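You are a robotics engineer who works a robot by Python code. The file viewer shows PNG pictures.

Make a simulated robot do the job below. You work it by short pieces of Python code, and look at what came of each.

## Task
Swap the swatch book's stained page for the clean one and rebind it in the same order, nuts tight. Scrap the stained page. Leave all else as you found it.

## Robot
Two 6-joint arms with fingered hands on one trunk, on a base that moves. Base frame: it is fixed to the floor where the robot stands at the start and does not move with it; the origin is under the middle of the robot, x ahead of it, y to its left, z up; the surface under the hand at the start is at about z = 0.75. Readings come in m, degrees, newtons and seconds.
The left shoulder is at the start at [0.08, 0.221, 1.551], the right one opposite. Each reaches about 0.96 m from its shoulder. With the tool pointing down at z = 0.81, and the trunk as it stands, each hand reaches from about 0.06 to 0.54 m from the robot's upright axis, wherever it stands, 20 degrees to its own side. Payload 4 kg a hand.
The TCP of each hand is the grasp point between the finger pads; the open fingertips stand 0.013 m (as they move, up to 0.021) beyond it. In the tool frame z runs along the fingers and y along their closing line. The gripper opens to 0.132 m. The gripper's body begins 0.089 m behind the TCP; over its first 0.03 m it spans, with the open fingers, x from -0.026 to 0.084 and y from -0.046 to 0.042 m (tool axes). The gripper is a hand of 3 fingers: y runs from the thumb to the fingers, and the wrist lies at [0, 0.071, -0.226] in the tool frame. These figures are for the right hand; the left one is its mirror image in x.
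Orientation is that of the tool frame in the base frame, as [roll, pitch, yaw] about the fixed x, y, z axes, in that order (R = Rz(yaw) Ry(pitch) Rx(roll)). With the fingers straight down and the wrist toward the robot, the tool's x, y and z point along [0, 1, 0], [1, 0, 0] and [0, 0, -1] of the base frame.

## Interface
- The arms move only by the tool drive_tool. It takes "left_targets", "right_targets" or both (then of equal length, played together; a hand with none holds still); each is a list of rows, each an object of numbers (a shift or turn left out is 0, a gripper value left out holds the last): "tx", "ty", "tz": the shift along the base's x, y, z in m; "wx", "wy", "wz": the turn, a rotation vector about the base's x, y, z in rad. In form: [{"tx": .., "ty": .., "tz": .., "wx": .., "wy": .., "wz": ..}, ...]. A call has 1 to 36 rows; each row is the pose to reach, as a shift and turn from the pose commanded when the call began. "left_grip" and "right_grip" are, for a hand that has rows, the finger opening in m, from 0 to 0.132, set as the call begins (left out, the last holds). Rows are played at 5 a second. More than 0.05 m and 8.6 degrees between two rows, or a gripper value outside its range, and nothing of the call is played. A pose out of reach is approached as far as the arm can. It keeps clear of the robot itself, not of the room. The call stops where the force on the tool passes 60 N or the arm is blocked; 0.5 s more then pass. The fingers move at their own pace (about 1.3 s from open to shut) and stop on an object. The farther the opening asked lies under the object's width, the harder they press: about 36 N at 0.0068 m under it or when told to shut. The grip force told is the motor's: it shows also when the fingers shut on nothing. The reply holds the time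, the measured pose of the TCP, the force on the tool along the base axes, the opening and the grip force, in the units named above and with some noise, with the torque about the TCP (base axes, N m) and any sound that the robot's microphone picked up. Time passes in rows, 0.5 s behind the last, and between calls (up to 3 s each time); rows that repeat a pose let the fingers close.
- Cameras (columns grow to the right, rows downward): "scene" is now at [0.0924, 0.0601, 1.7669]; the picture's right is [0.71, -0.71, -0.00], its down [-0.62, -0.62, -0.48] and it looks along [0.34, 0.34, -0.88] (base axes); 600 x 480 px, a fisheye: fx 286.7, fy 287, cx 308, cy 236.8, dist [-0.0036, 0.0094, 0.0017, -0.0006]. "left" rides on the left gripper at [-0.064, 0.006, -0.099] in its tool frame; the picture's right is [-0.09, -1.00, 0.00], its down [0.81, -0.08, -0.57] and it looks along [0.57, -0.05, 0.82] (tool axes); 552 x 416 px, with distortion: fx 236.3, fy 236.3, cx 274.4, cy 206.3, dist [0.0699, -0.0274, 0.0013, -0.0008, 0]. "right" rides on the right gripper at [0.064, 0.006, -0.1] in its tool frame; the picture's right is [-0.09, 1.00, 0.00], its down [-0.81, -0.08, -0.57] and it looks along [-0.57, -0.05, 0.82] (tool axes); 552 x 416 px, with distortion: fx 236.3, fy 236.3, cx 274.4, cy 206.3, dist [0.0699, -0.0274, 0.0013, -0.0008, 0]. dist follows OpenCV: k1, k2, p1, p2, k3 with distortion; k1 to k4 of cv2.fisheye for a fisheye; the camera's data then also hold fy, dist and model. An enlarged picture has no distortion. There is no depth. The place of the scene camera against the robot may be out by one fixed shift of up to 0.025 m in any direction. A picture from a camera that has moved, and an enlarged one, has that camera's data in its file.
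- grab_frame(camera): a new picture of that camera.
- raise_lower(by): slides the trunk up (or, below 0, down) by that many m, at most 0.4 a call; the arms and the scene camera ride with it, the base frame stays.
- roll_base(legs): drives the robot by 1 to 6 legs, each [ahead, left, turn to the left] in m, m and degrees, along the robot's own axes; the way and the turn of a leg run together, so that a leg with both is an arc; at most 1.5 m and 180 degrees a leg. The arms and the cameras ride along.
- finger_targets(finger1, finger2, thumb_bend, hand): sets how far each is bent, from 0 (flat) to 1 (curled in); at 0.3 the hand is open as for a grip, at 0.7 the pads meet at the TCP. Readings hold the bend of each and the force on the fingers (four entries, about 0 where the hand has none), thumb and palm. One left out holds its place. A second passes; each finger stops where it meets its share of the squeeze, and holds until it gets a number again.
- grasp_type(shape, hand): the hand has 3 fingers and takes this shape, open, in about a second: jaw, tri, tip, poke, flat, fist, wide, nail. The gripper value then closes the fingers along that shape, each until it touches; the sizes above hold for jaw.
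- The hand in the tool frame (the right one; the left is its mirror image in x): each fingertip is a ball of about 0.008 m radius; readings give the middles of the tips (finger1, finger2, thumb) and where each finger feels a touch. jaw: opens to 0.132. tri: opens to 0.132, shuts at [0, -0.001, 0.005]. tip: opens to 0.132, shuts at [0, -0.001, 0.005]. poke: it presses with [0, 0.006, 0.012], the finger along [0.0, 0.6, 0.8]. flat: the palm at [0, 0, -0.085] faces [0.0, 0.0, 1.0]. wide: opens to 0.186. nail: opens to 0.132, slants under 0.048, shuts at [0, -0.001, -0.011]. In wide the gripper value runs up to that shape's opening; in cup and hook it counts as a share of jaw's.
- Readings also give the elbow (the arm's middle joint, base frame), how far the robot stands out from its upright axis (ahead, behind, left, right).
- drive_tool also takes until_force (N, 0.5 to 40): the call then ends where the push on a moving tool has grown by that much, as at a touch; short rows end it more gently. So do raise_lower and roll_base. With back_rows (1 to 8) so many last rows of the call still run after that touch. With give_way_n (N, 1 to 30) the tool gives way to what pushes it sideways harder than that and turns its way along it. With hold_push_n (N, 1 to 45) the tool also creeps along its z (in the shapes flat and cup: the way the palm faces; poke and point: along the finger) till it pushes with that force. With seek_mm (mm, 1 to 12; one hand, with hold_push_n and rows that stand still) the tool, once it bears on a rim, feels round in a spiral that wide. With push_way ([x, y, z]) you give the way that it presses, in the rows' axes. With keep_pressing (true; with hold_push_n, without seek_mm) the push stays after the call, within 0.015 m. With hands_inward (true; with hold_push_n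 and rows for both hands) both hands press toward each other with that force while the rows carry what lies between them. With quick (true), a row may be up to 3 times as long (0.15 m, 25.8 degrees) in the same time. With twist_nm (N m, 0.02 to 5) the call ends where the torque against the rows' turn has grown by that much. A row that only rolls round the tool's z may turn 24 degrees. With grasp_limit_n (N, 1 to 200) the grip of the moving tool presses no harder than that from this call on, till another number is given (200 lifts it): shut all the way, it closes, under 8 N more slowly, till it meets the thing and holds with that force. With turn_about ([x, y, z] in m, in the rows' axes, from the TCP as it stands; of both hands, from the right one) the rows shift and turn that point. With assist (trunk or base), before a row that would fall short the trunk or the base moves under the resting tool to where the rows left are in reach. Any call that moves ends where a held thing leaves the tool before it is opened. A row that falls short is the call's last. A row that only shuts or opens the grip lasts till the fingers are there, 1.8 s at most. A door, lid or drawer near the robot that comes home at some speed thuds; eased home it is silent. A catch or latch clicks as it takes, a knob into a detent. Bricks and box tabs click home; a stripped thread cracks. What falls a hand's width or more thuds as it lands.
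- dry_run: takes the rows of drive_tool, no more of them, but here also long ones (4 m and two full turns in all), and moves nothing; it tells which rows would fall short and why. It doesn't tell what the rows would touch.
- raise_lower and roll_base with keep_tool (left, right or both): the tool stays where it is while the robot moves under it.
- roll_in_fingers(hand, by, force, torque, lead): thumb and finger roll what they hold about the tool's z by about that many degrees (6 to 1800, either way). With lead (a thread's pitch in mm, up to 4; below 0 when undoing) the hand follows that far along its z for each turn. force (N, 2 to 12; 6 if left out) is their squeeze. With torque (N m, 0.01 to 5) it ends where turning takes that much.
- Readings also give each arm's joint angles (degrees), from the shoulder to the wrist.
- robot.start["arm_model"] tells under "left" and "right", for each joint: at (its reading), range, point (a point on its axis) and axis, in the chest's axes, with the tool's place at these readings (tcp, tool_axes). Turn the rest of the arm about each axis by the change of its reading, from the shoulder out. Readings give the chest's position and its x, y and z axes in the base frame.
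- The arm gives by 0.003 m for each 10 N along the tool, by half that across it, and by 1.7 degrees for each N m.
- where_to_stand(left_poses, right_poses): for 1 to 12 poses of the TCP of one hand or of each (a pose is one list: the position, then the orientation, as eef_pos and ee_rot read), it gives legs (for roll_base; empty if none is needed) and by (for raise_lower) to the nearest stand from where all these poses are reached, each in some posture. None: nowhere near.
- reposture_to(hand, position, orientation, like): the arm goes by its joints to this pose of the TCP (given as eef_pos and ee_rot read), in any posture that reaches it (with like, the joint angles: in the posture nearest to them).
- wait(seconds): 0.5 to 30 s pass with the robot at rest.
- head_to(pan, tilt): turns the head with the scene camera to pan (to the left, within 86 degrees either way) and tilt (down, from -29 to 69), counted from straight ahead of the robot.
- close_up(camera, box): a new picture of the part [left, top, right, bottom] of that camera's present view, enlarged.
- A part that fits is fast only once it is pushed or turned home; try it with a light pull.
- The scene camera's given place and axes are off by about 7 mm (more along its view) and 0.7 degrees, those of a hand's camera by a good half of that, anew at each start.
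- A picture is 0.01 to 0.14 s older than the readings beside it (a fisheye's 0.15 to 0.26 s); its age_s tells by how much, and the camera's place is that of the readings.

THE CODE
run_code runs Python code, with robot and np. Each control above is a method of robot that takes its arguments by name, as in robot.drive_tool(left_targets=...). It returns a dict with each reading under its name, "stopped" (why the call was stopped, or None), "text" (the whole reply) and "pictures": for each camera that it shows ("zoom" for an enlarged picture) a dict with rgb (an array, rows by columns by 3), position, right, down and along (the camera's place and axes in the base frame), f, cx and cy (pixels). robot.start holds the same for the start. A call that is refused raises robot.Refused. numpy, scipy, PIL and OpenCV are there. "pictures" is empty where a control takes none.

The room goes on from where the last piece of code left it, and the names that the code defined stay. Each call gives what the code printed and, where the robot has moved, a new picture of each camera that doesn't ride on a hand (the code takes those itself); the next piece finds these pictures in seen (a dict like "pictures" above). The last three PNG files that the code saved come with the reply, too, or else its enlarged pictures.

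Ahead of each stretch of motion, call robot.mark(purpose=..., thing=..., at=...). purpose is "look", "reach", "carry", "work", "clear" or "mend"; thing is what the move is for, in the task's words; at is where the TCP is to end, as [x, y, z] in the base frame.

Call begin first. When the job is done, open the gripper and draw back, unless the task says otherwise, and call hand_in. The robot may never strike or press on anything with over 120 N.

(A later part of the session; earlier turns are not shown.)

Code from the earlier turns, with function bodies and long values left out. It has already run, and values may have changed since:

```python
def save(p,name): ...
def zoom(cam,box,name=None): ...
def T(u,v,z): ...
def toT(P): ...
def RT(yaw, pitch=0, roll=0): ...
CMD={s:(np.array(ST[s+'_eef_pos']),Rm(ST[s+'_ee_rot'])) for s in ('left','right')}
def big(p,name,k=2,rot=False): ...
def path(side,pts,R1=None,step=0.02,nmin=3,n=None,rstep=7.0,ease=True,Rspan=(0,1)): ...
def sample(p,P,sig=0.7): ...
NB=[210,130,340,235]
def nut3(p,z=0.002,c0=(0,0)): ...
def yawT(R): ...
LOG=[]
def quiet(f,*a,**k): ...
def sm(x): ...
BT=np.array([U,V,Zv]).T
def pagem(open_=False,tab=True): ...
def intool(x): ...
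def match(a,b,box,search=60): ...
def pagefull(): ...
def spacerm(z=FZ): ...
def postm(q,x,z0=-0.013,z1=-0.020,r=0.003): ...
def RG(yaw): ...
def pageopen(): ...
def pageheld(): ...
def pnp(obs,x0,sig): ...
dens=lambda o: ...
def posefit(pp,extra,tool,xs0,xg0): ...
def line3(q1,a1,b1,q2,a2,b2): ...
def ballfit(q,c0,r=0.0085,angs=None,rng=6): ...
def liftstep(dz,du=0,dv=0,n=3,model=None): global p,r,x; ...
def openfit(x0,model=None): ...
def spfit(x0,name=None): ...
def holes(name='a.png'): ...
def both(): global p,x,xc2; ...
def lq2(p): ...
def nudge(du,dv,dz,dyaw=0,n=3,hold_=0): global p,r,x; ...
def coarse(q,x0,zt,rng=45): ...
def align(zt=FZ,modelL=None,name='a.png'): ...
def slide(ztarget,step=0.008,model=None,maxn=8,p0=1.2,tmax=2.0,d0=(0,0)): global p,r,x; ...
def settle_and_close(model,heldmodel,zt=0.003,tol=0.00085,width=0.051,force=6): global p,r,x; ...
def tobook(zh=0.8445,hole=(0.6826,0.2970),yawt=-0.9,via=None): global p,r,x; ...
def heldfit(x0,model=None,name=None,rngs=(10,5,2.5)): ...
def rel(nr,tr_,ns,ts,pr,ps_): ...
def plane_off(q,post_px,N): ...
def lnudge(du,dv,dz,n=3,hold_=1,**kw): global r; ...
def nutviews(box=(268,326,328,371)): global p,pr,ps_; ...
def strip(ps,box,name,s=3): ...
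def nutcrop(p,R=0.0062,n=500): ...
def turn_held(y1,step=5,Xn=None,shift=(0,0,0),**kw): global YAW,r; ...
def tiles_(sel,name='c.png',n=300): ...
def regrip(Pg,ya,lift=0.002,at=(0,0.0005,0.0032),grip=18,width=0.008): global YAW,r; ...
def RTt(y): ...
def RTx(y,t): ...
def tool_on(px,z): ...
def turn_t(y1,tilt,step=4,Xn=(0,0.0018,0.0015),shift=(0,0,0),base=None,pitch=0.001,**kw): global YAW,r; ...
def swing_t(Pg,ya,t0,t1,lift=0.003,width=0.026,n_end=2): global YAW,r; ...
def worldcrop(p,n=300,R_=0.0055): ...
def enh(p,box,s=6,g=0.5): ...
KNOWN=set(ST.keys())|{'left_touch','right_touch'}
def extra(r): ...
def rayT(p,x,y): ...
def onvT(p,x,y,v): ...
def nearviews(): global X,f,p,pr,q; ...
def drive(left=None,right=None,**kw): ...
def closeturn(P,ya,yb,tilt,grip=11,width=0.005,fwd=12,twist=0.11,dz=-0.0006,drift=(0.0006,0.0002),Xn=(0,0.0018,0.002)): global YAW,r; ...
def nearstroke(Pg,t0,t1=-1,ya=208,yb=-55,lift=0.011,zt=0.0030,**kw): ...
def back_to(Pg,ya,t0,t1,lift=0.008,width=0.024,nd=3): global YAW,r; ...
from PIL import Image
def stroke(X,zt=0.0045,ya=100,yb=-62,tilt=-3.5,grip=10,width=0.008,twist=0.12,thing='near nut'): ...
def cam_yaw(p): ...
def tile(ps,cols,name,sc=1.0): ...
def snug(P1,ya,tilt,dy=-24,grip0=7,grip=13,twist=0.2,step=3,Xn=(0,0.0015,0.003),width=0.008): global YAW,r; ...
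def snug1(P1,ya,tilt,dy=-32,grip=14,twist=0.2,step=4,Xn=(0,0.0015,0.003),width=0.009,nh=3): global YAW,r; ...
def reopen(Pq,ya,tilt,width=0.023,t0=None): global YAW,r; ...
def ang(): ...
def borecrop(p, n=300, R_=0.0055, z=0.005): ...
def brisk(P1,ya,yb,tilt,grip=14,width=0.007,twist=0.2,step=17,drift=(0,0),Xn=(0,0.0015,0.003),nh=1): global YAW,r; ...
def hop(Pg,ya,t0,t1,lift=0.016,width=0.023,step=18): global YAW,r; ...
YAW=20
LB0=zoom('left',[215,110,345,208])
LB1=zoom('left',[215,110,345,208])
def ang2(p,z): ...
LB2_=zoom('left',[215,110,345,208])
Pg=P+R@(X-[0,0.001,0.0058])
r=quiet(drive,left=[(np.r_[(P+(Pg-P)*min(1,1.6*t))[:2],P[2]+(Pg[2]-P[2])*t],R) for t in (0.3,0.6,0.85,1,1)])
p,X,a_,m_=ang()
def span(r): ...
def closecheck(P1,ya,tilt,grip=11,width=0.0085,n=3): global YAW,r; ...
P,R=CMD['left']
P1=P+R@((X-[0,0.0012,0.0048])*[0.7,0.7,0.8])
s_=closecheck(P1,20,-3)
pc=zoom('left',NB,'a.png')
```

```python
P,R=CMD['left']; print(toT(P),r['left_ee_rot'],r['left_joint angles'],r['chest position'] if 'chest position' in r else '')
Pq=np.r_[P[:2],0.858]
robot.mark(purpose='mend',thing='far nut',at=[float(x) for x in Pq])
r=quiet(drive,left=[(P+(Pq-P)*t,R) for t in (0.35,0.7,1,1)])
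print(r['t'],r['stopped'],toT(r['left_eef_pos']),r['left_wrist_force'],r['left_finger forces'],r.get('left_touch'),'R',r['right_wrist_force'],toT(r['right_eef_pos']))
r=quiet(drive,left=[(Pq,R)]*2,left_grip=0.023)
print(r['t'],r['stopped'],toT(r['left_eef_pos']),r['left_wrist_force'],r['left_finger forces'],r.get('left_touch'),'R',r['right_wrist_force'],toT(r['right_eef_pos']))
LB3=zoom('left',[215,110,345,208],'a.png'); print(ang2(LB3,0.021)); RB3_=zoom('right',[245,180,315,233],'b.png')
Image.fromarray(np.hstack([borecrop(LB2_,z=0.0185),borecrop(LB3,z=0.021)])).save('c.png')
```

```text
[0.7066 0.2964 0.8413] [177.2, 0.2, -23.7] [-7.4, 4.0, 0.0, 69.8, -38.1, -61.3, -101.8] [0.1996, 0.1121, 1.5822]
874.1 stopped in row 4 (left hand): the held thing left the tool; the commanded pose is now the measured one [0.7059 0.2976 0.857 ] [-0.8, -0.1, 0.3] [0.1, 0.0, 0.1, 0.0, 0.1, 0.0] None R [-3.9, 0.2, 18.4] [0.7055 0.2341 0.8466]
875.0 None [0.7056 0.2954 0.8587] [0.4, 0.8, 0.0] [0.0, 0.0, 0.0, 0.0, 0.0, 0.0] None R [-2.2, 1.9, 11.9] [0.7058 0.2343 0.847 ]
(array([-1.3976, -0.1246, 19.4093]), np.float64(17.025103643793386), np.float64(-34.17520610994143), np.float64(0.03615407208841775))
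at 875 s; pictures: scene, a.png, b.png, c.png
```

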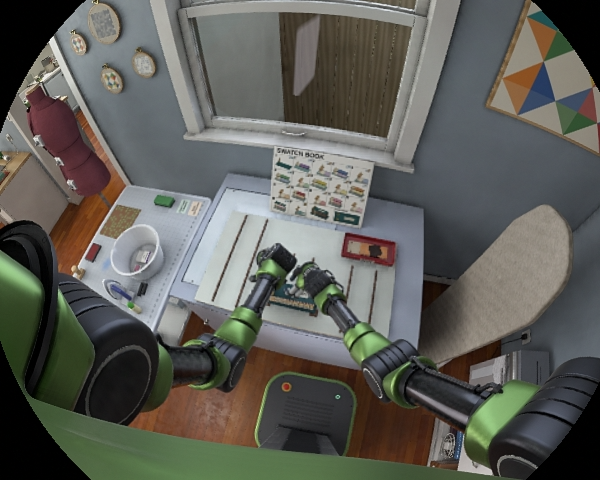

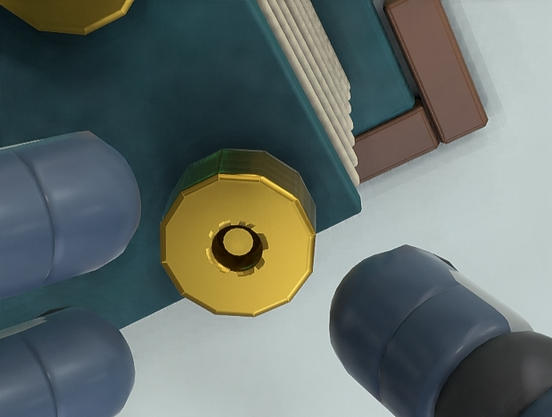

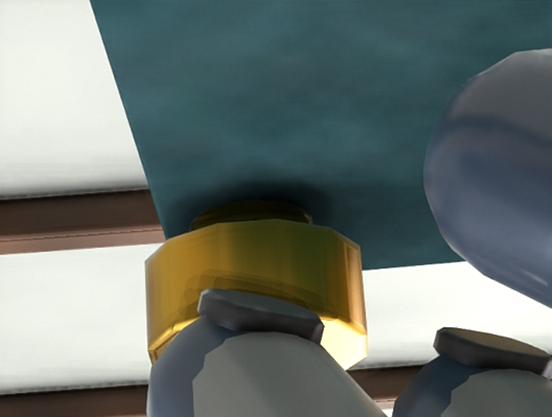

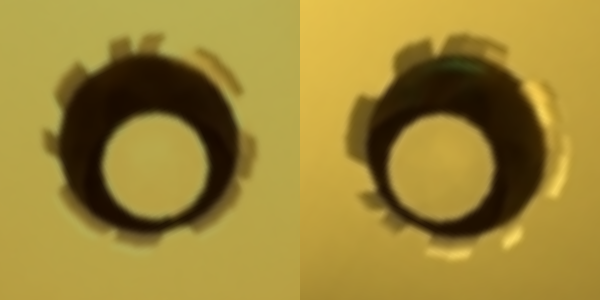

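```python
from scipy.optimize import least_squares
from scipy.ndimage import gaussian_filter, map_coordinates
def tipdepth(p,z=0.004,dbg=False):
    X,f=nut3(p,z=z,c0=(0,0.001)); q=f['q']
    Rc=np.stack([p['right'],p['down'],p['along']],1); Rq=np.stack([q['right'],q['down'],q['along']],1); Rt=Rc@Rq.T
    n=440; R_=0.0055; g=np.linspace(-R_,R_,n); Rb=Rt.T@BT  # table axes in tool frame
    W=g[:,None,None]*Rb[:,0]+g[None,:,None]*Rb[:,1]
    s=gaussian_filter(sample(q,X+W)[...,0].astype(float),2); px=2*R_/(n-1)
    d=Rb.T@(X-q['position']); t=d[:2]/-d[2]   # lateral per unit depth
    def circ(c,r0,r1,sign,angs):
        for it in range(3):
            rr=np.arange(r0,r1,px/2); P=c[None,None,:]+rr[None,:,None]*np.stack([np.cos(angs),np.sin(angs)],-1)[:,None,:]
            v=map_coordinates(s,[(P[...,0]+R_)/px,(P[...,1]+R_)/px],order=1); k=(sign*np.gradient(v,axis=1)).argmax(1); E=P[np.arange(len(angs)),k]
            fit=least_squares(lambda x:(np.linalg.norm(E-x[:2],axis=1)-x[2])*1e3,[c[0],c[1],(r0+r1)/2],loss='cauchy',f_scale=0.04,x_scale=1e-3); c=fit.x[:2]
        return fit.x
    A=np.linspace(0,2*np.pi,72,endpoint=False)
    b=circ(np.zeros(2),0.0029,0.0037,1,A)
    best=None
    for dep in np.arange(0.0005,0.0055,0.00025):
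        c=b[:2]-t*dep; ring=lambda r_:map_coordinates(s,[(c[0]+r_*np.cos(A)+R_)/px,(c[1]+r_*np.sin(A)+R_)/px],order=1)
        m=np.linalg.norm(c[None]+0.0022*np.stack([np.cos(A),np.sin(A)],-1)-b[:2],axis=1)<0.0030
        sc=(ring(0.0016)-ring(0.0022))[m].mean()
        if best is None or sc>best[0]: best=(sc,c,m)
    tp=circ(best[1],0.0015,0.0023,-1,A[best[2]]); off=tp[:2]-b[:2]
    return -off@t/(t@t)*1e3, (off[0]*t[1]-off[1]*t[0])/np.linalg.norm(t)*1e3, b[2]*1e3, tp[2]*1e3
opens=[i for i,l in enumerate(LOG) if l[0] is not None]
for i in [0,8,24,26,30,34,36,38,41,55,58,61,64,67,68,71,74,77,79,81]+opens[-2:]:
    try: print(i,'u %.3f'%LOG[i][0][0],np.round(tipdepth(LOG[i][1]),2))
    except Exception as e: print(i,e)
print('LB2_',np.round(tipdepth(LB2_,0.018),2),'LB0',np.round(tipdepth(LB0,0.018),2),'LB3',np.round(tipdepth(LB3,0.019),2))
```

```text
0 u 0.661 [9.6  0.4  3.32 3.43]
8 u 0.703 [4.52 0.22 3.33 1.5 ]
24 u 0.701 [ 3.41 -0.03  3.25  1.58]
26 u 0.703 [ 4.65 -0.02  3.26  2.19]
30 u 0.704 [ 4.13 -0.04  3.27  2.25]
34 u 0.703 [3.53 0.   3.28 2.28]
36 u 0.703 [ 2.58 -0.05  3.25  1.93]
38 u 0.704 [ 2.22 -0.01  3.3   1.92]
41 u 0.703 [ 2.08 -0.    3.32  1.92]
55 u 0.661 [4.23 0.05 3.26 2.28]
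58 u 0.660 [3.41 0.07 3.24 2.28]
61 u 0.661 [ 2.01 -0.    3.26  1.94]
64 u 0.661 [ 1.56 -0.01  3.26  1.94]
67 u 0.661 [ 1.75 -0.01  3.37  1.96]
68 u 0.662 [ 2.31 -0.01  3.31  1.91]
71 u 0.661 [ 2.   -0.01  3.37  1.96]
74 u 0.663 [ 1.79 -0.01  3.34  1.95]
77 u 0.663 [ 1.75 -0.01  3.33  1.95]
79 u 0.664 [ 1.75 -0.02  3.32  1.93]
81 u 0.664 [ 1.77 -0.01  3.31  1.93]
85 u 0.703 [ 1.81 -0.02  3.27  1.92]
88 u 0.706 [ 1.66 -0.    3.31  1.94]
LB2_ [1.66 0.   3.31 1.94] LB0 [1.72 0.02 3.31 1.94] LB3 [1.99 0.01 3.31 1.93]
at 875 s; pictures: none, as the robot has not moved
```

```python
P,R=CMD['right']; Pt_=toT(P)
psr=path('right',[(Pt_[0],Pt_[1]-0.012,0.885),(0.70,0.10,0.92),(0.70,-0.04,0.935)],R1=RT(-90),step=0.03,Rspan=(0.2,1))
robot.mark(purpose='clear',thing='swatch book cover',at=[float(x) for x in psr[-1][0]])
n=len(psr); P,R=CMD['left']; Pq=T(0.7040,0.2965,0.872)
psl=[(P+(Pq-P)*sm(min(1,(i+1)/5)),RTx(-34+(55+34)*sm(max(0,(i+1-4)/(n-4))),-3*(1-(i+1)/n))) for i in range(n)]
r=drive(left=psl,right=psr,right_grip=0.066,quick=True); YAW=55; extra(r)
robot.mark(purpose='reach',thing='far nut',at=[float(x) for x in T(0.7040,0.2965,0.845)])
r=robot.grasp_type(shape='nail',hand='left'); print(r['stopped'],r['left_grip_width'],r['left_fingertips'],r['left_wrist_force'])
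r=drive(left=[CMD['left']]*3,left_grip=0.03); print(r['left_fingertips'],r['left_bend'])
g=robot.grab_frame(camera='left')['pictures']['left']; big(g,'a.png',2)
p2=zoom('right',[255,320,345,388]); big(p2,'b.png',2)
```

```text
t 878.6 stopped: None
L T [0.7038 0.2951 0.8738] rot [-180.0, -0.1, 65.0] F [-0.3, 0.7, 0.2] M [0.0, 0.0, -0.03] w 0.0234 gf 0.1 q [-5.4, 17.6, 0.0, 55.4, -19.9, -107.9, -30.2]
R T [ 0.6991 -0.0452  0.9311] rot [-179.9, -0.3, -79.9] F [0.4, 0.6, -0.4] M [-0.01, 0.0, 0.0] w 0.0662 gf 0.0 q [-17.1, -5.9, 0.0, 94.3, -14.9, -50.5, -157.0]
EXTRA {"right joints allow a turn about the tool's z of": [120.0, -10.0]}
None 0.1322 [[-0.012, 0.0732, 0.0067], [0.0122, 0.073, 0.0059], [-0.0001, -0.0731, 0.0053]] [-0.3, 0.7, 0.2]
t 881.8 stopped: None
L T [0.7039 0.2948 0.8737] rot [-179.9, 0.0, 65.0] F [0.6, 0.1, 0.4] M [-0.02, 0.02, -0.02] w 0.0299 gf 0.0 q [-5.4, 17.6, 0.0, 55.3, -19.9, -107.8, -30.3]
[[-0.0128, 0.0229, -0.0116], [0.0119, 0.0231, -0.011], [-0.0005, -0.0243, -0.0122]] [0.66, 0.66, 0.48]
at 882 s; pictures: scene, a.png, b.png
```

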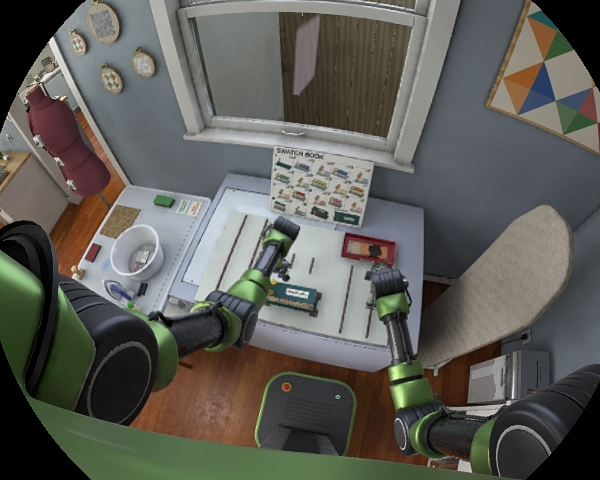

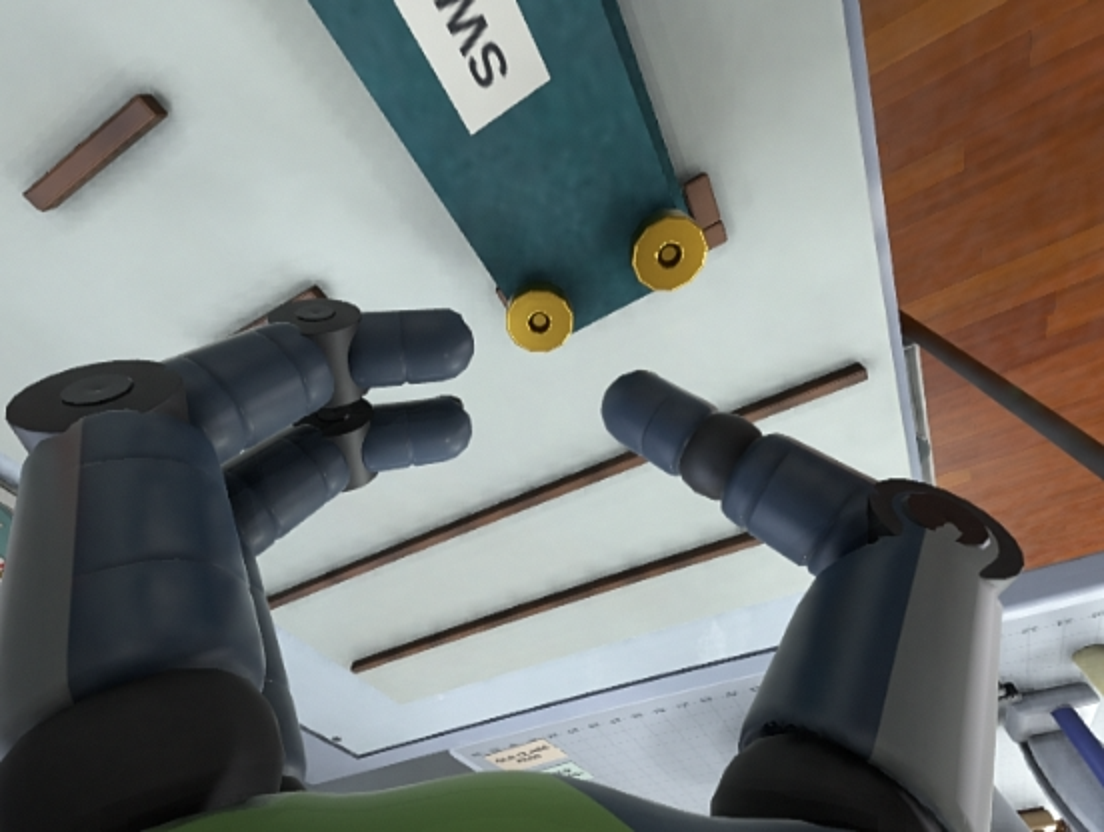

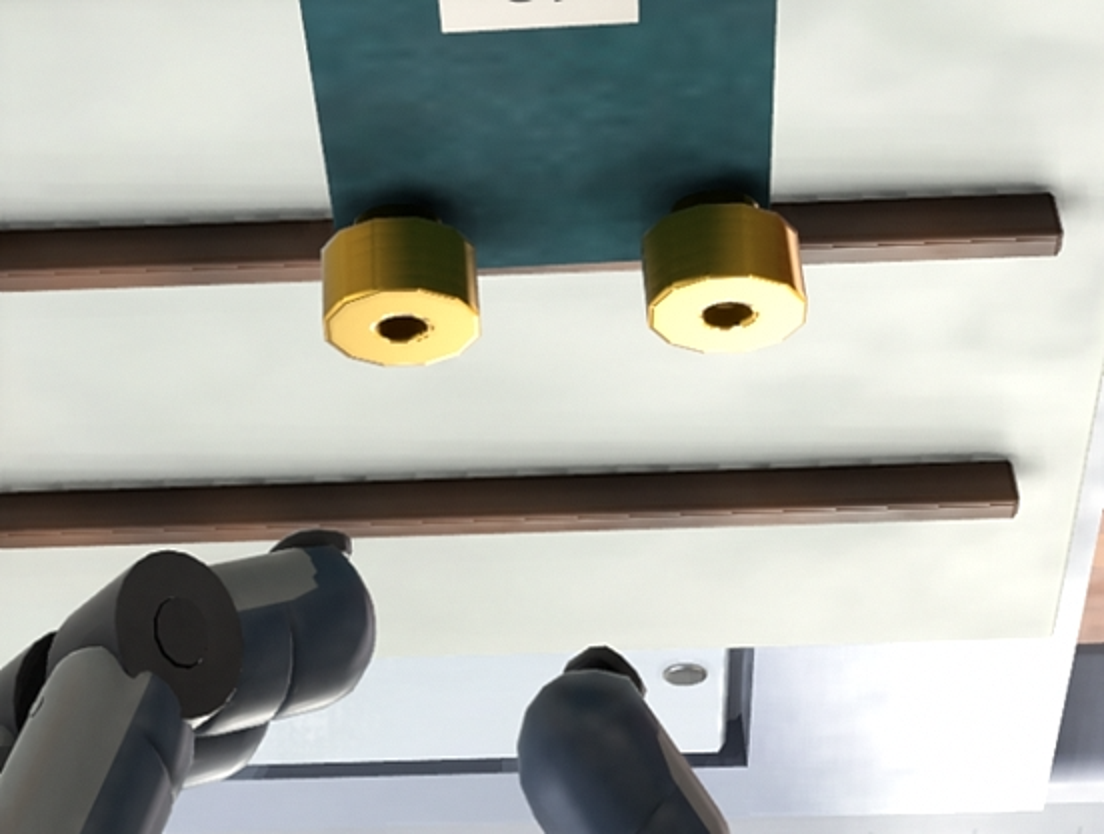

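```python
pL=zoom('left',[235,105,365,203]); X,f=nut3(pL,z=0.035,c0=(0,0.0)); print(X*1e3,f['mad'])
P,R=CMD['left']; Pg=P+R@(X-[0,0.0003,-0.0050]); print(toT(Pg))
Pg=np.r_[Pg[:2],0.8322]
robot.mark(purpose='reach',thing='far nut',at=[float(x) for x in Pg])
r=quiet(drive,left=[(np.r_[(P+(Pg-P)*min(1,1.6*t))[:2],P[2]+(Pg[2]-P[2])*t],R) for t in (0.12,0.33,0.56,0.76,0.9,0.97,1,1)],left_grip=0.026)
print(r['t'],r['stopped'],toT(r['left_eef_pos']),r.get('left_mean force'),r['left_finger forces'],r.get('left_touch'),r['left_fingertips'])
NB2=[205,140,345,245]
p=zoom('left',NB2,'a.png'); print(ang2(p,-0.005))
p2=zoom('right',[268,322,328,367]); big(p2,'b.png',2)
```

```text
[ 1.0149  0.7159 34.3024] 0.01752898792861321
[0.7049 0.2971 0.8327]
883.5 None [0.7067 0.2969 0.832 ] None [0.0, 0.1, 0.0, 0.1, 0.1, 0.0] None [[-0.0121, 0.0194, -0.0106], [0.0118, 0.0204, -0.011], [0.0001, -0.0221, -0.0113]]
(array([ 0.2323, -0.3533, -5.1577]), np.float64(16.314251629489313), np.float64(54.992218546575884), np.float64(0.026059440850618315))
at 884 s; pictures: scene, a.png, b.png
```

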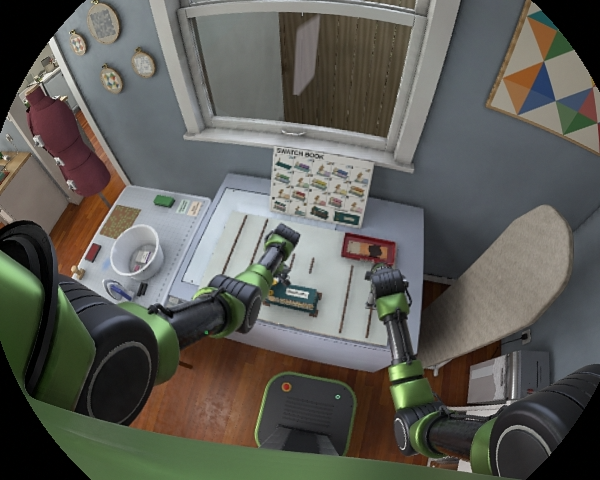

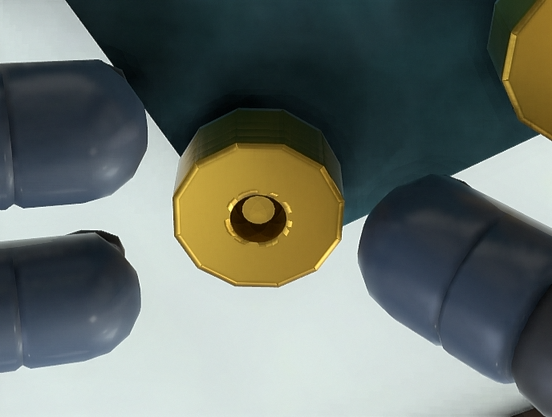

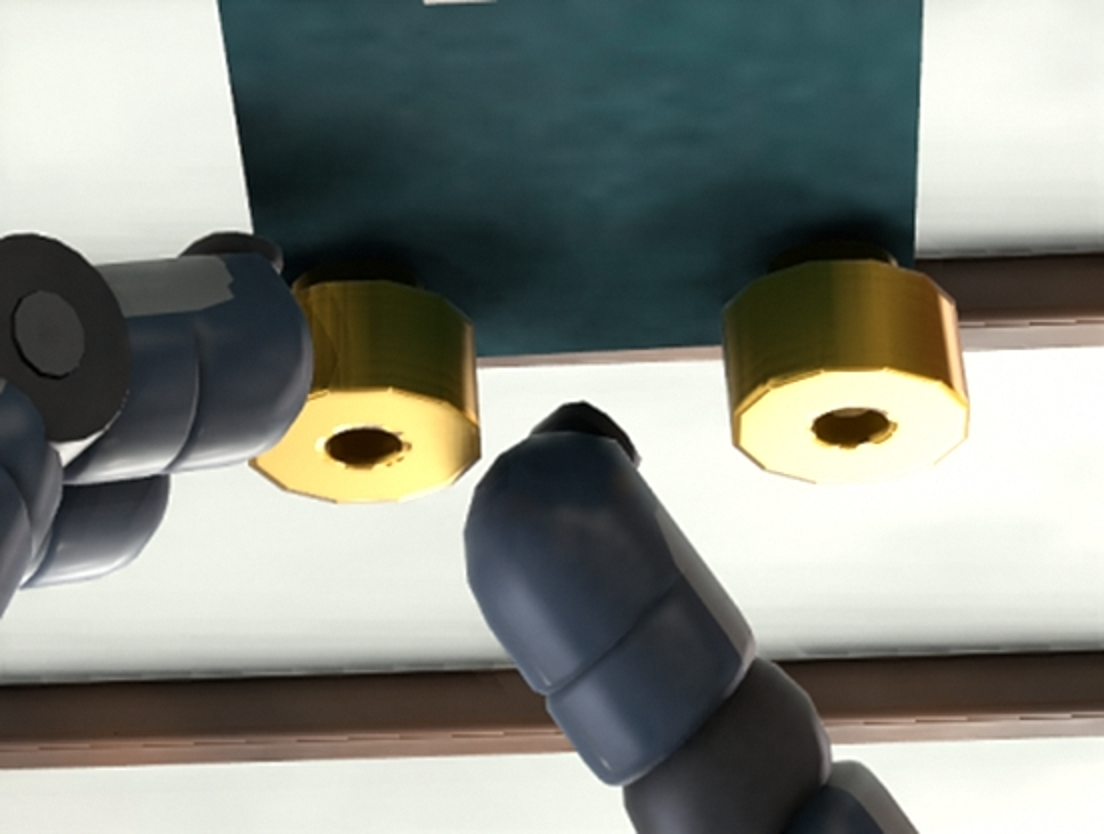

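```python
P,R=CMD['left']; X=ang2(p,-0.005)[0]*1e-3
P1=P+R@((X-[0,0.0003,-0.0052])*0.7); print(toT(P1))
robot.mark(purpose='work',thing='far nut',at=[float(x) for x in P1])
s_=closecheck(P1,55,0,grip=9,width=0.007,n=4); print(r['left_fingertips'])
pc=zoom('left',NB2,'a.png'); print(ang2(pc,-0.005))
p2=zoom('right',[268,322,328,367]); big(p2,'b.png',2)
```

```text
[0.7046 0.2975 0.8322]
closed t 885.1 span 29.1 read [0.7049 0.2966 0.8314] F [-1.5, 0.8, 1.2] M [-0.03, 0.0, -0.02] w 0.0148 gf 4.3 ff [1.1, 0.4, 0.1, 0.0, 3.1, 0.1] touch [[-0.0071, 0.0088, -0.0049], [0.0072, 0.008, -0.0048], [-0.0019, -0.0101, -0.0078]] None
[[-0.0119, 0.0132, -0.0121], [0.0119, 0.0128, -0.0126], [0.0003, -0.0161, -0.0127]]
(array([ 0.1767,  0.8055, -5.2959]), np.float64(16.50910849363772), np.float64(54.93792974246895), np.float64(0.044660877223036584))
at 885 s; pictures: scene, a.png, b.png
```

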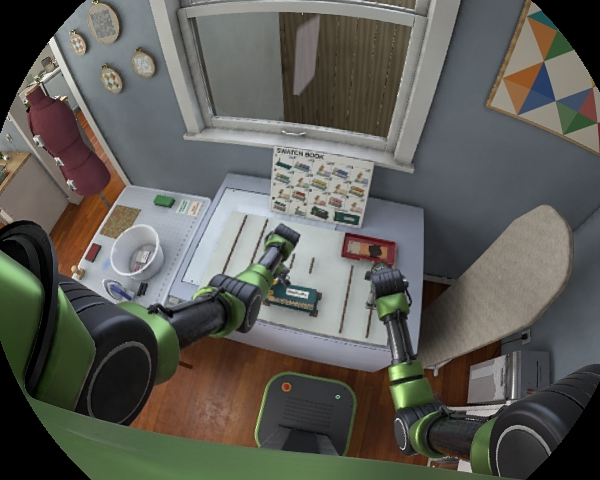

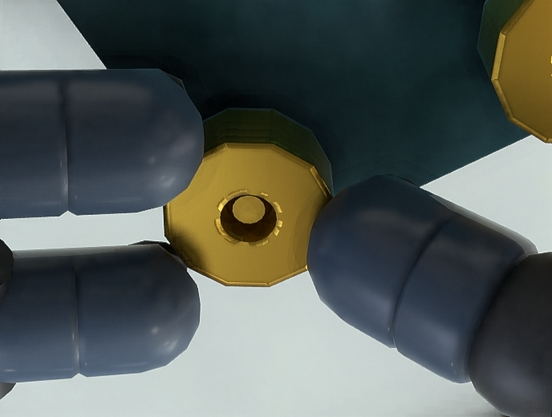

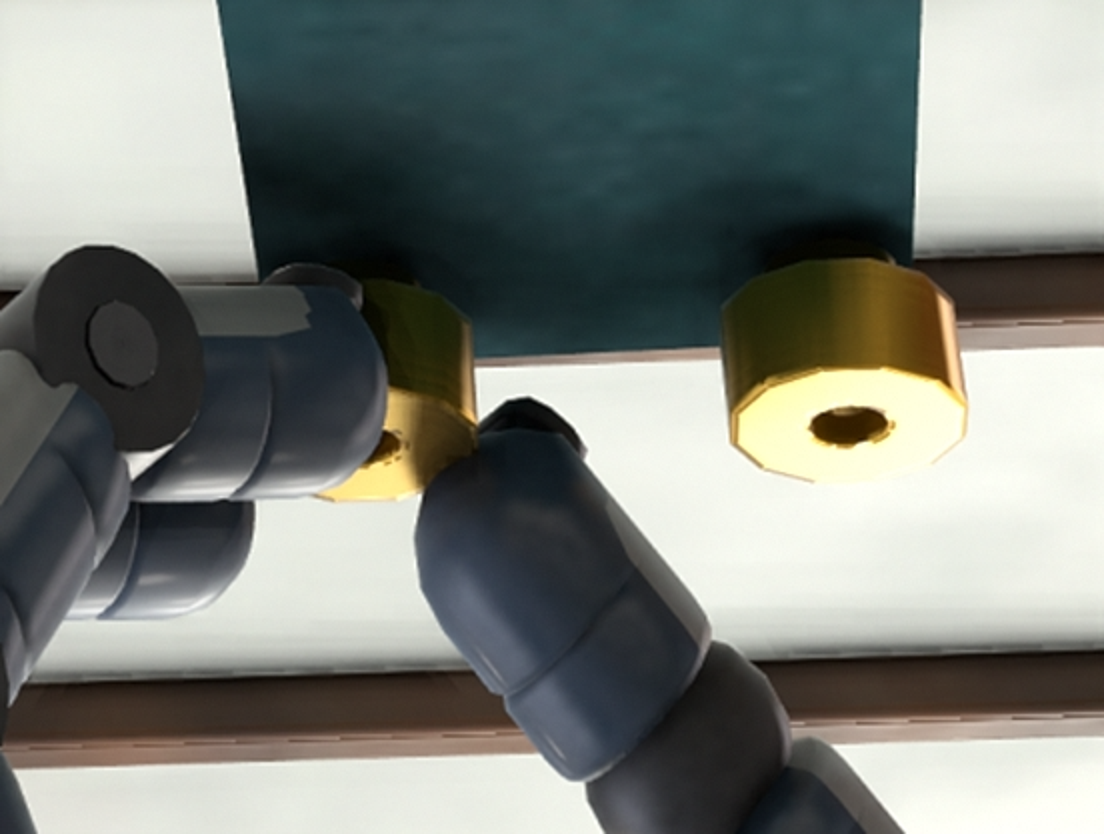

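```python
def nailturn(P1,ya,yb,step=10,nh=0,drift=(0,0),Xn=(0,0.0006,-0.005),**kw):
    global r,YAW
    R=RT(ya); Xn=np.array(Xn); AX=P1+R@Xn; n=int(np.ceil(abs(yb-ya)/step)); s_=np.arange(1,n+1)/n; ts=[0]*nh+list(0.6*s_+0.4*sm(s_) if step>6 else s_)
    ps=[(AX+T(drift[0],drift[1],0)*t+[0,0,0.001*(yb-ya)*t/360]-RT(ya+(yb-ya)*t)@Xn,RT(ya+(yb-ya)*t)) for t in ts]
    r=quiet(drive,left=ps,**kw); YAW=yb if not r['stopped'] else (yawT(CMD['left'][1])+90)%360-90
    print('turned to %.1f t'%YAW,r['t'],r['stopped'],'span %.1f'%span(r),'read',toT(r['left_eef_pos']),'F',r['left_wrist_force'],'M',r['left_ft_torque'],'w',r['left_grip_width'],'gf',r['left_finger_force'],'ff',r['left_finger forces'],'tips',r['left_fingertips'],'touch',r.get('left_touch'))
    e={k:r[k] for k in r if k not in KNOWN and 'joints allow' not in k and not k.startswith('stopped')}
    if e: print('EXTRA',e)
pb=pc
nailturn(P1,55,-35,step=10,drift=(-0.0005,0.0005),twist_nm=0.2)
pc=zoom('left',NB2,'a.png'); print(ang2(pc,-0.005))
p2=zoom('right',[262,225,362,365],'b.png')
Image.fromarray(np.hstack([borecrop(LB2_,z=0.0185),borecrop(pb,z=-0.005),borecrop(pc,z=-0.005)])).save('c.png')
```

```text
turned to -35.0 t 887.6 None span 26.6 read [0.7071 0.2977 0.8345] F [0.2, -1.6, 2.7] M [0.04, -0.01, 0.02] w 0.012 gf 8.6 ff [4.3, 2.0, 0.0, 0.0, 5.0, 0.0] tips [[-0.0117, 0.0153, -0.0107], [0.0119, 0.0128, -0.0126], [-0.0003, -0.0125, -0.0143]] touch [[-0.0073, 0.01, -0.0025], [0.0071, 0.0066, -0.0046], [0.0009, -0.0095, -0.0058]]
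(array([11.2884,  2.6667, 13.1498]), np.float64(5.316377071218504), np.float64(-35.29784175698043), np.float64(0.19113471868884535))
at 888 s; pictures: scene, a.png, b.png, c.png
```

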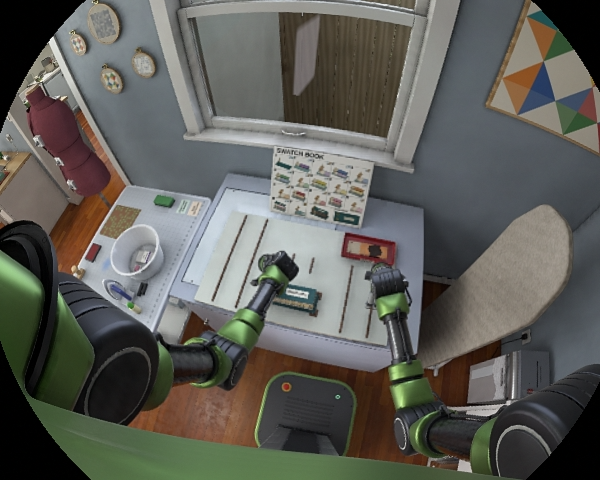

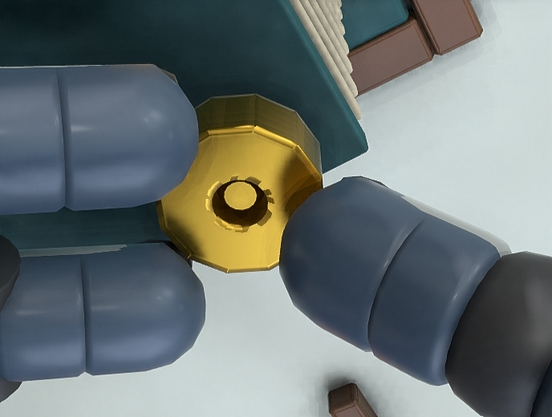

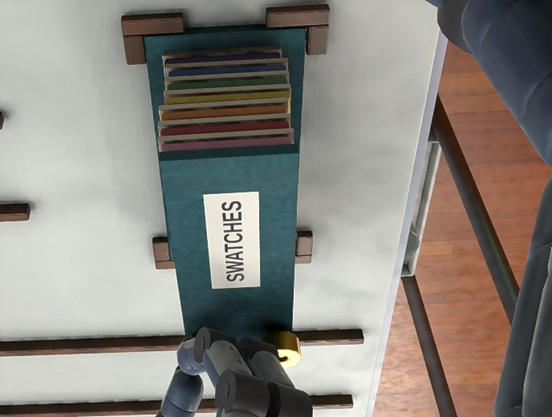

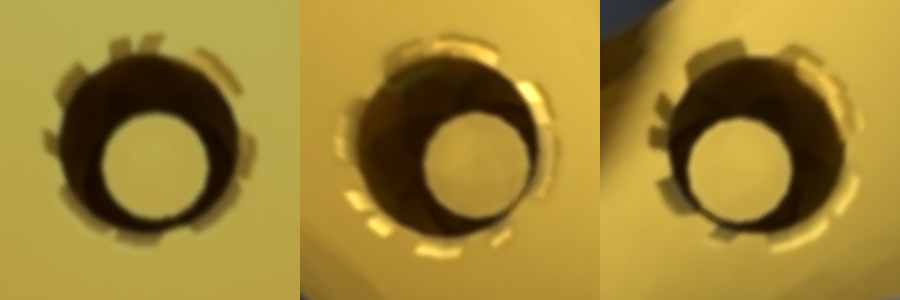

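```python
def nailback(Pq,ya,width=0.024):
    global r,YAW
    P,R=CMD['left']; y0=YAW; n=max(3,int(np.ceil(abs(ya-y0)/15))); s_=np.arange(1,n+1)/n; s_=0.5*s_+0.5*sm(s_)
    ps=[(P,R)]*2+[(np.r_[(P+(Pq-P)*t)[:2],P[2]+0.002*np.sin(np.pi*t)+(Pq[2]-P[2])*sm(t)],RT(y0+(ya-y0)*t)) for t in list(s_)+[1,1]]
    r=quiet(drive,left=ps,left_grip=width,quick=True); YAW=ya
    p=zoom('left',NB2); X,a_,y_,m_=ang2(p,-0.007); LOG.append((toT(Pq+RT(ya)@X*1e-3),p))
    print(r['t'],r['stopped'],toT(r['left_eef_pos']),'F',r.get('left_mean force') or r['left_wrist_force'],'ff',r['left_finger forces'],r.get('left_touch'),'nut',X,'ph-yaw %.1f'%a_,'mad %.3f'%m_)
    return X*1e-3,p
Pq=T(0.7046,0.2975,0.8300)
robot.mark(purpose='reach',thing='far nut',at=[float(x) for x in Pq])
X,p=nailback(Pq,55); save(p,'a.png')
p2=zoom('right',[268,322,328,367]); big(p2,'b.png',2)
Image.fromarray(np.hstack([borecrop(LB2_,z=0.0185),borecrop(pb,z=-0.005),borecrop(p,z=-0.007)])).save('c.png')
```

```text
890.6 None [0.7054 0.2984 0.8285] F [-0.08, 0.21, -0.31] ff [0.0, 0.1, 0.0, 0.0, 0.0, 0.1] None nut [-0.7459  1.0941 -8.1815] ph-yaw 9.4 mad 0.024
at 891 s; pictures: scene, a.png, b.png, c.png
```

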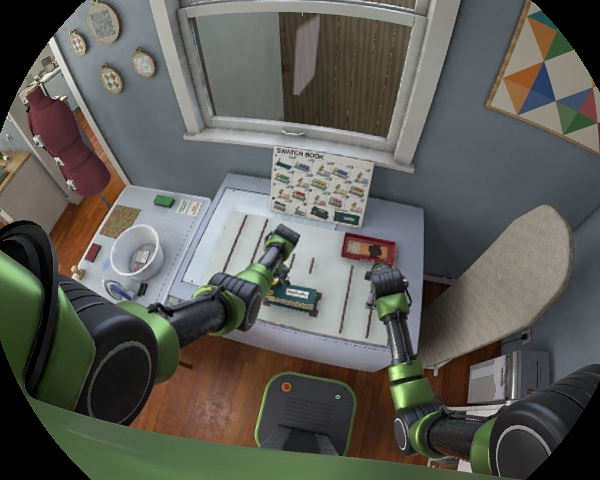

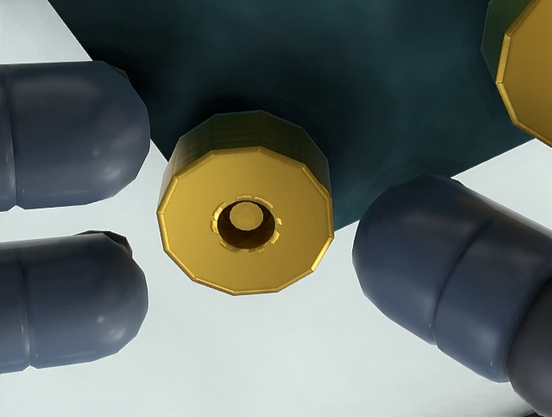

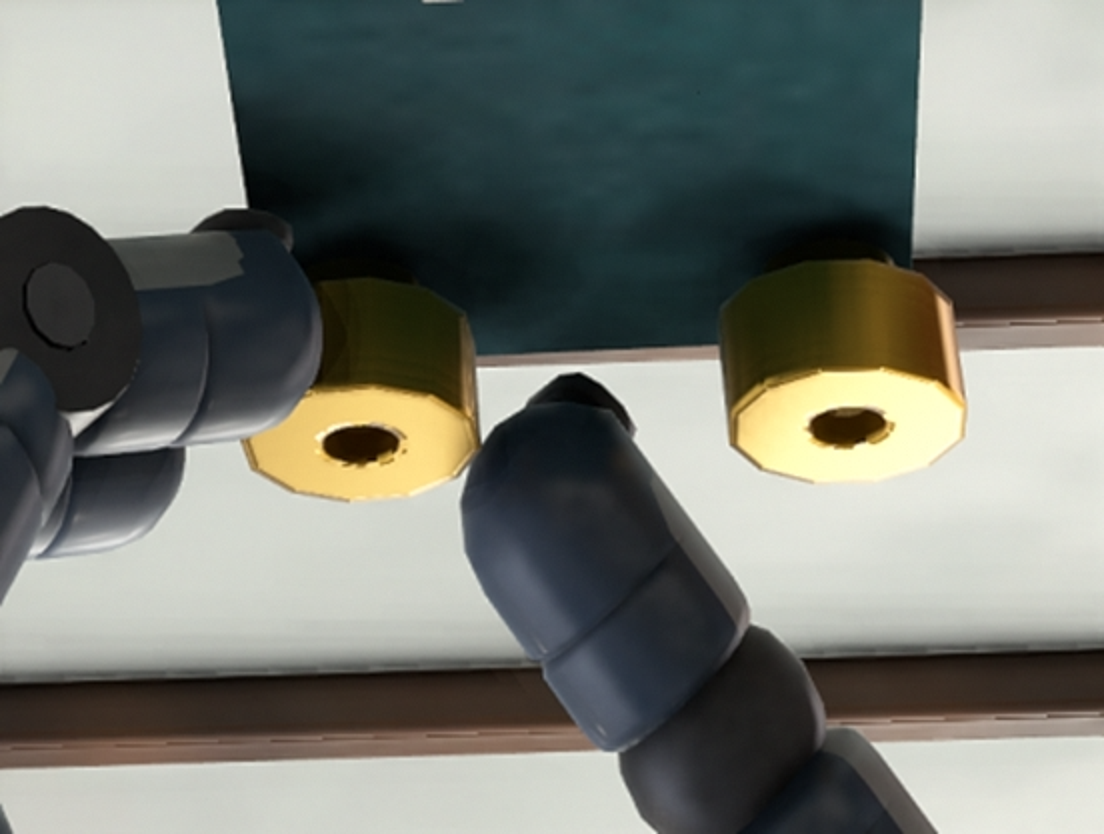

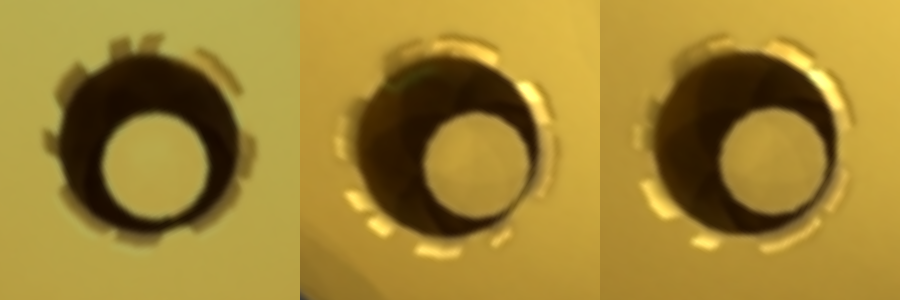

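```python
P,R=CMD['left']
P1=P+R@((X-[0,0.0012,-0.0078])*0.7); print(toT(P1))
robot.mark(purpose='work',thing='far nut',at=[float(x) for x in P1])
s_=closecheck(P1,55,0,grip=16,width=0.005,n=4); print(r['left_fingertips'])
pb=zoom('left',NB2)
if s_>23.5 and np.linalg.norm(r['left_wrist_force'])<6:
    nailturn(P1,55,-35,step=9,Xn=(0,0.0012,-0.005),drift=(-0.0008,0.0003),twist_nm=0.2)
pc=zoom('left',NB2); tile([pb,pc],2,'a.png')
p2=zoom('right',[262,225,362,365],'b.png')
Image.fromarray(np.hstack([borecrop(LB2_,z=0.0185),borecrop(p,z=-0.008),borecrop(pb,z=-0.008),borecrop(pc,z=-0.008)])).save('c.png')
```

```text
[0.7042 0.2971 0.8303]
closed t 892.1 span 29.6 read [0.705  0.2984 0.828 ] F [-2.8, 2.2, -0.1] M [-0.08, -0.08, -0.01] w 0.0124 gf 15.7 ff [8.7, 5.7, 0.0, 0.0, 15.7, 0.0] touch [[-0.0064, 0.0091, -0.0054], [0.0062, 0.0071, -0.0062], [-0.0005, -0.0083, -0.0124]] None
[[-0.0119, 0.0151, -0.012], [0.0118, 0.0136, -0.0104], [0.0005, -0.0152, -0.0128]]
turned to -35.0 t 895.8 None span 26.9 read [0.7054 0.2966 0.8297] F [3.1, -0.2, 0.1] M [-0.03, -0.02, 0.21] w 0.011 gf 15.8 ff [11.5, 3.0, 0.0, 0.0, 13.4, 0.0] tips [[-0.0118, 0.0166, -0.0098], [0.0121, 0.0098, -0.0121], [-0.0002, -0.0137, -0.0132]] touch [[-0.0073, 0.0113, -0.0046], [0.0076, 0.0057, -0.0102], [-0.0001, -0.0078, -0.0114]]
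at 896 s; pictures: scene, a.png, b.png, c.png
```

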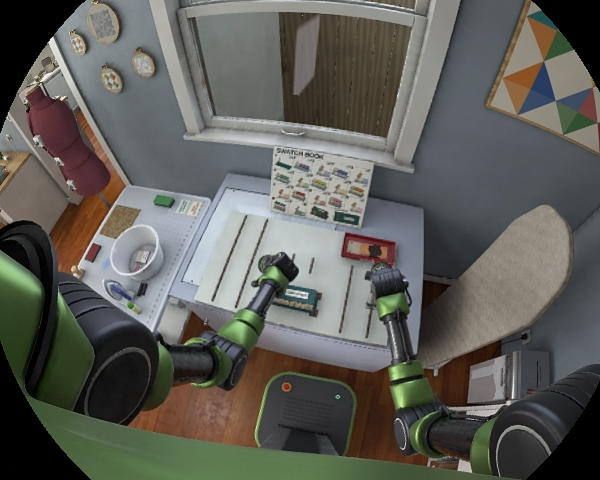

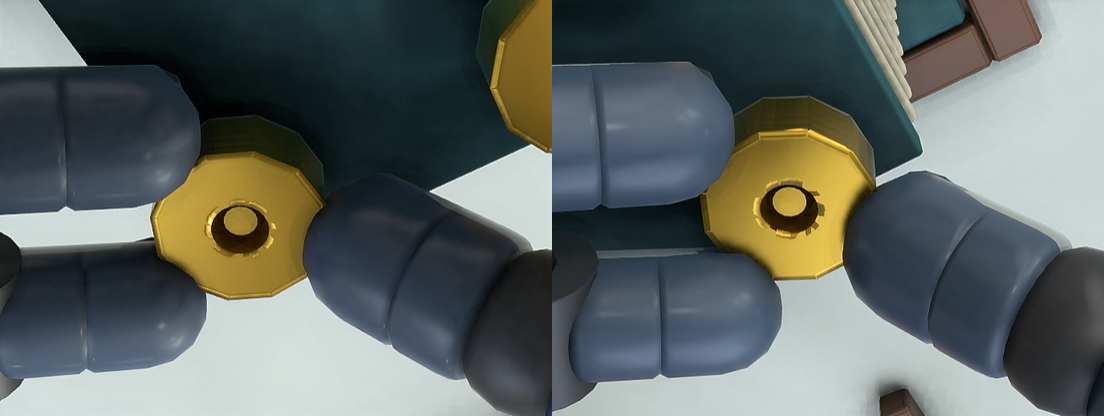

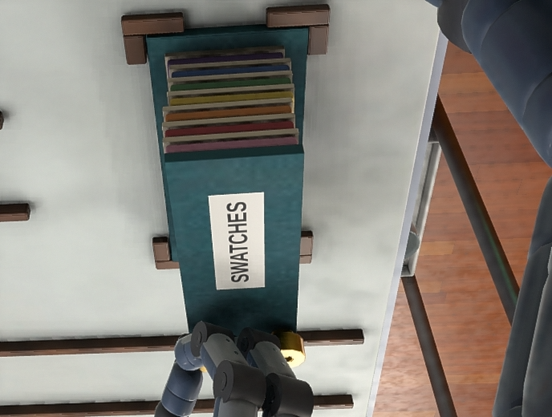

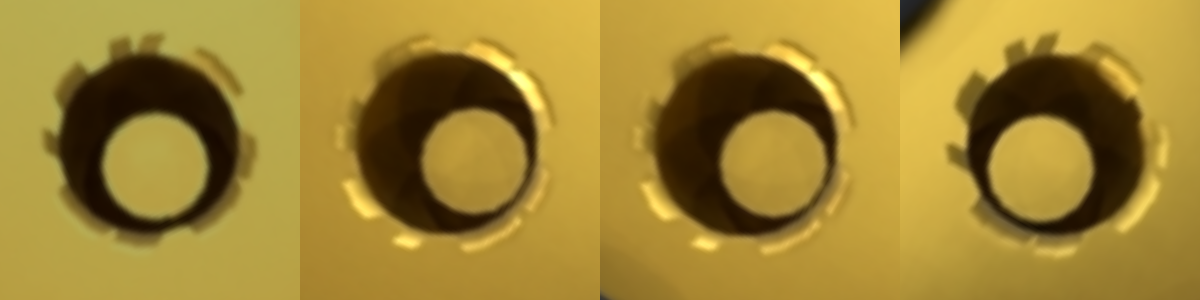

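```python
P,R=CMD['left']
robot.mark(purpose='work',thing='far nut',at=[float(x) for x in P])
nailturn(P,YAW,YAW-9,step=1.5,Xn=(-0.001,0.0015,-0.005),twist_nm=0.06)
pd=zoom('left',NB2,'a.png')
p2=zoom('right',[262,225,362,365],'b.png')
Image.fromarray(np.hstack([borecrop(LB2_,z=0.0185),borecrop(pc,z=-0.008),borecrop(pd,z=-0.008)])).save('c.png')
```

```text
turned to -44.0 t 897.5 None span 26.0 read [0.7053 0.2963 0.8301] F [2.5, -1.4, -0.2] M [-0.05, 0.05, 0.13] w 0.0107 gf 15.4 ff [11.4, 11.4, 0.0, 0.0, 13.3, 0.0] tips [[-0.0126, 0.0157, -0.0111], [0.0123, 0.0089, -0.0118], [-0.0002, -0.0137, -0.0132]] touch [[-0.0065, 0.0114, -0.0048], [0.0072, 0.0049, -0.0062], [-0.0001, -0.0078, -0.0111]]
at 897 s; pictures: scene, a.png, b.png, c.png
```

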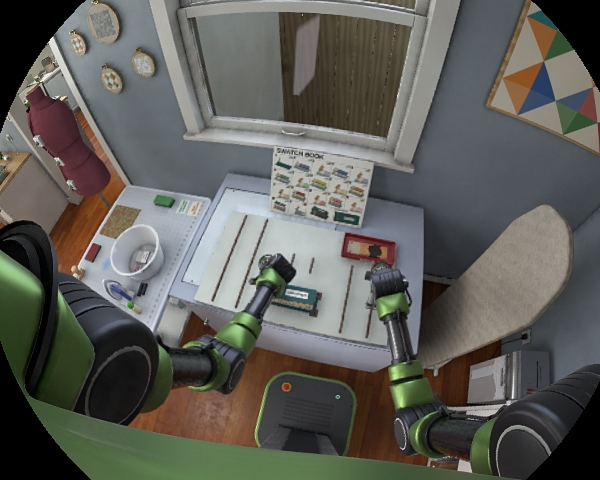

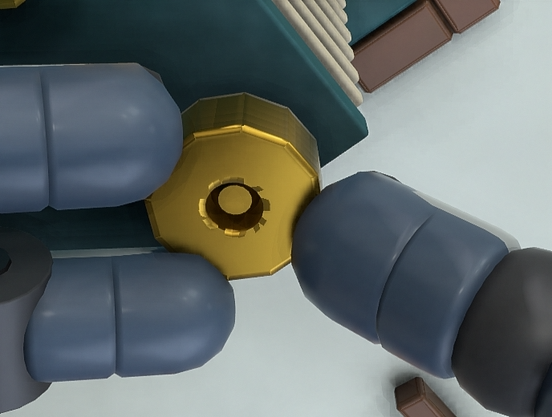

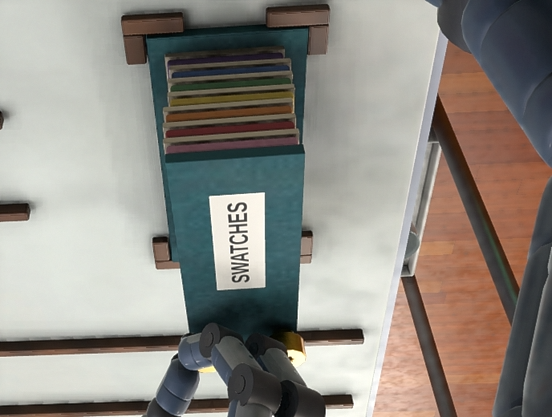

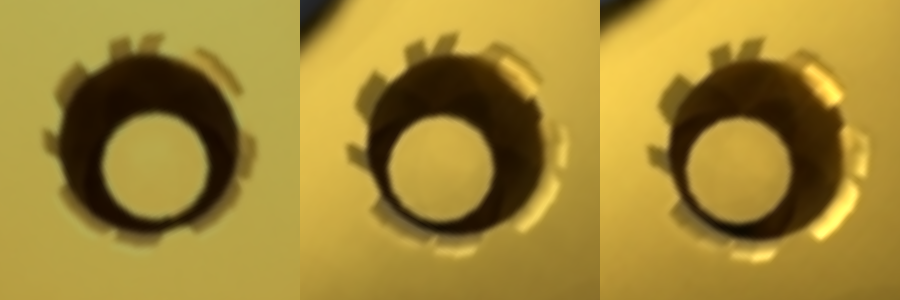

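```python
Pq=T(0.7042,0.2972,0.8308)
robot.mark(purpose='reach',thing='far nut',at=[float(x) for x in Pq])
X,p=nailback(Pq,25,width=0.023); save(p,'a.png')
Image.fromarray(np.hstack([borecrop(LB2_,z=0.0185),borecrop(pd,z=-0.008),borecrop(p,z=-0.008)])).save('c.png')
```

```text
900.1 None [0.7047 0.2968 0.8304] F [-0.68, 0.18, 0.06] ff [0.1, 0.0, 0.0, 0.1, 0.0, 0.1] None nut [-0.4274  0.2907 -5.9664] ph-yaw 12.5 mad 0.022
at 900 s; pictures: scene, a.png, c.png
```

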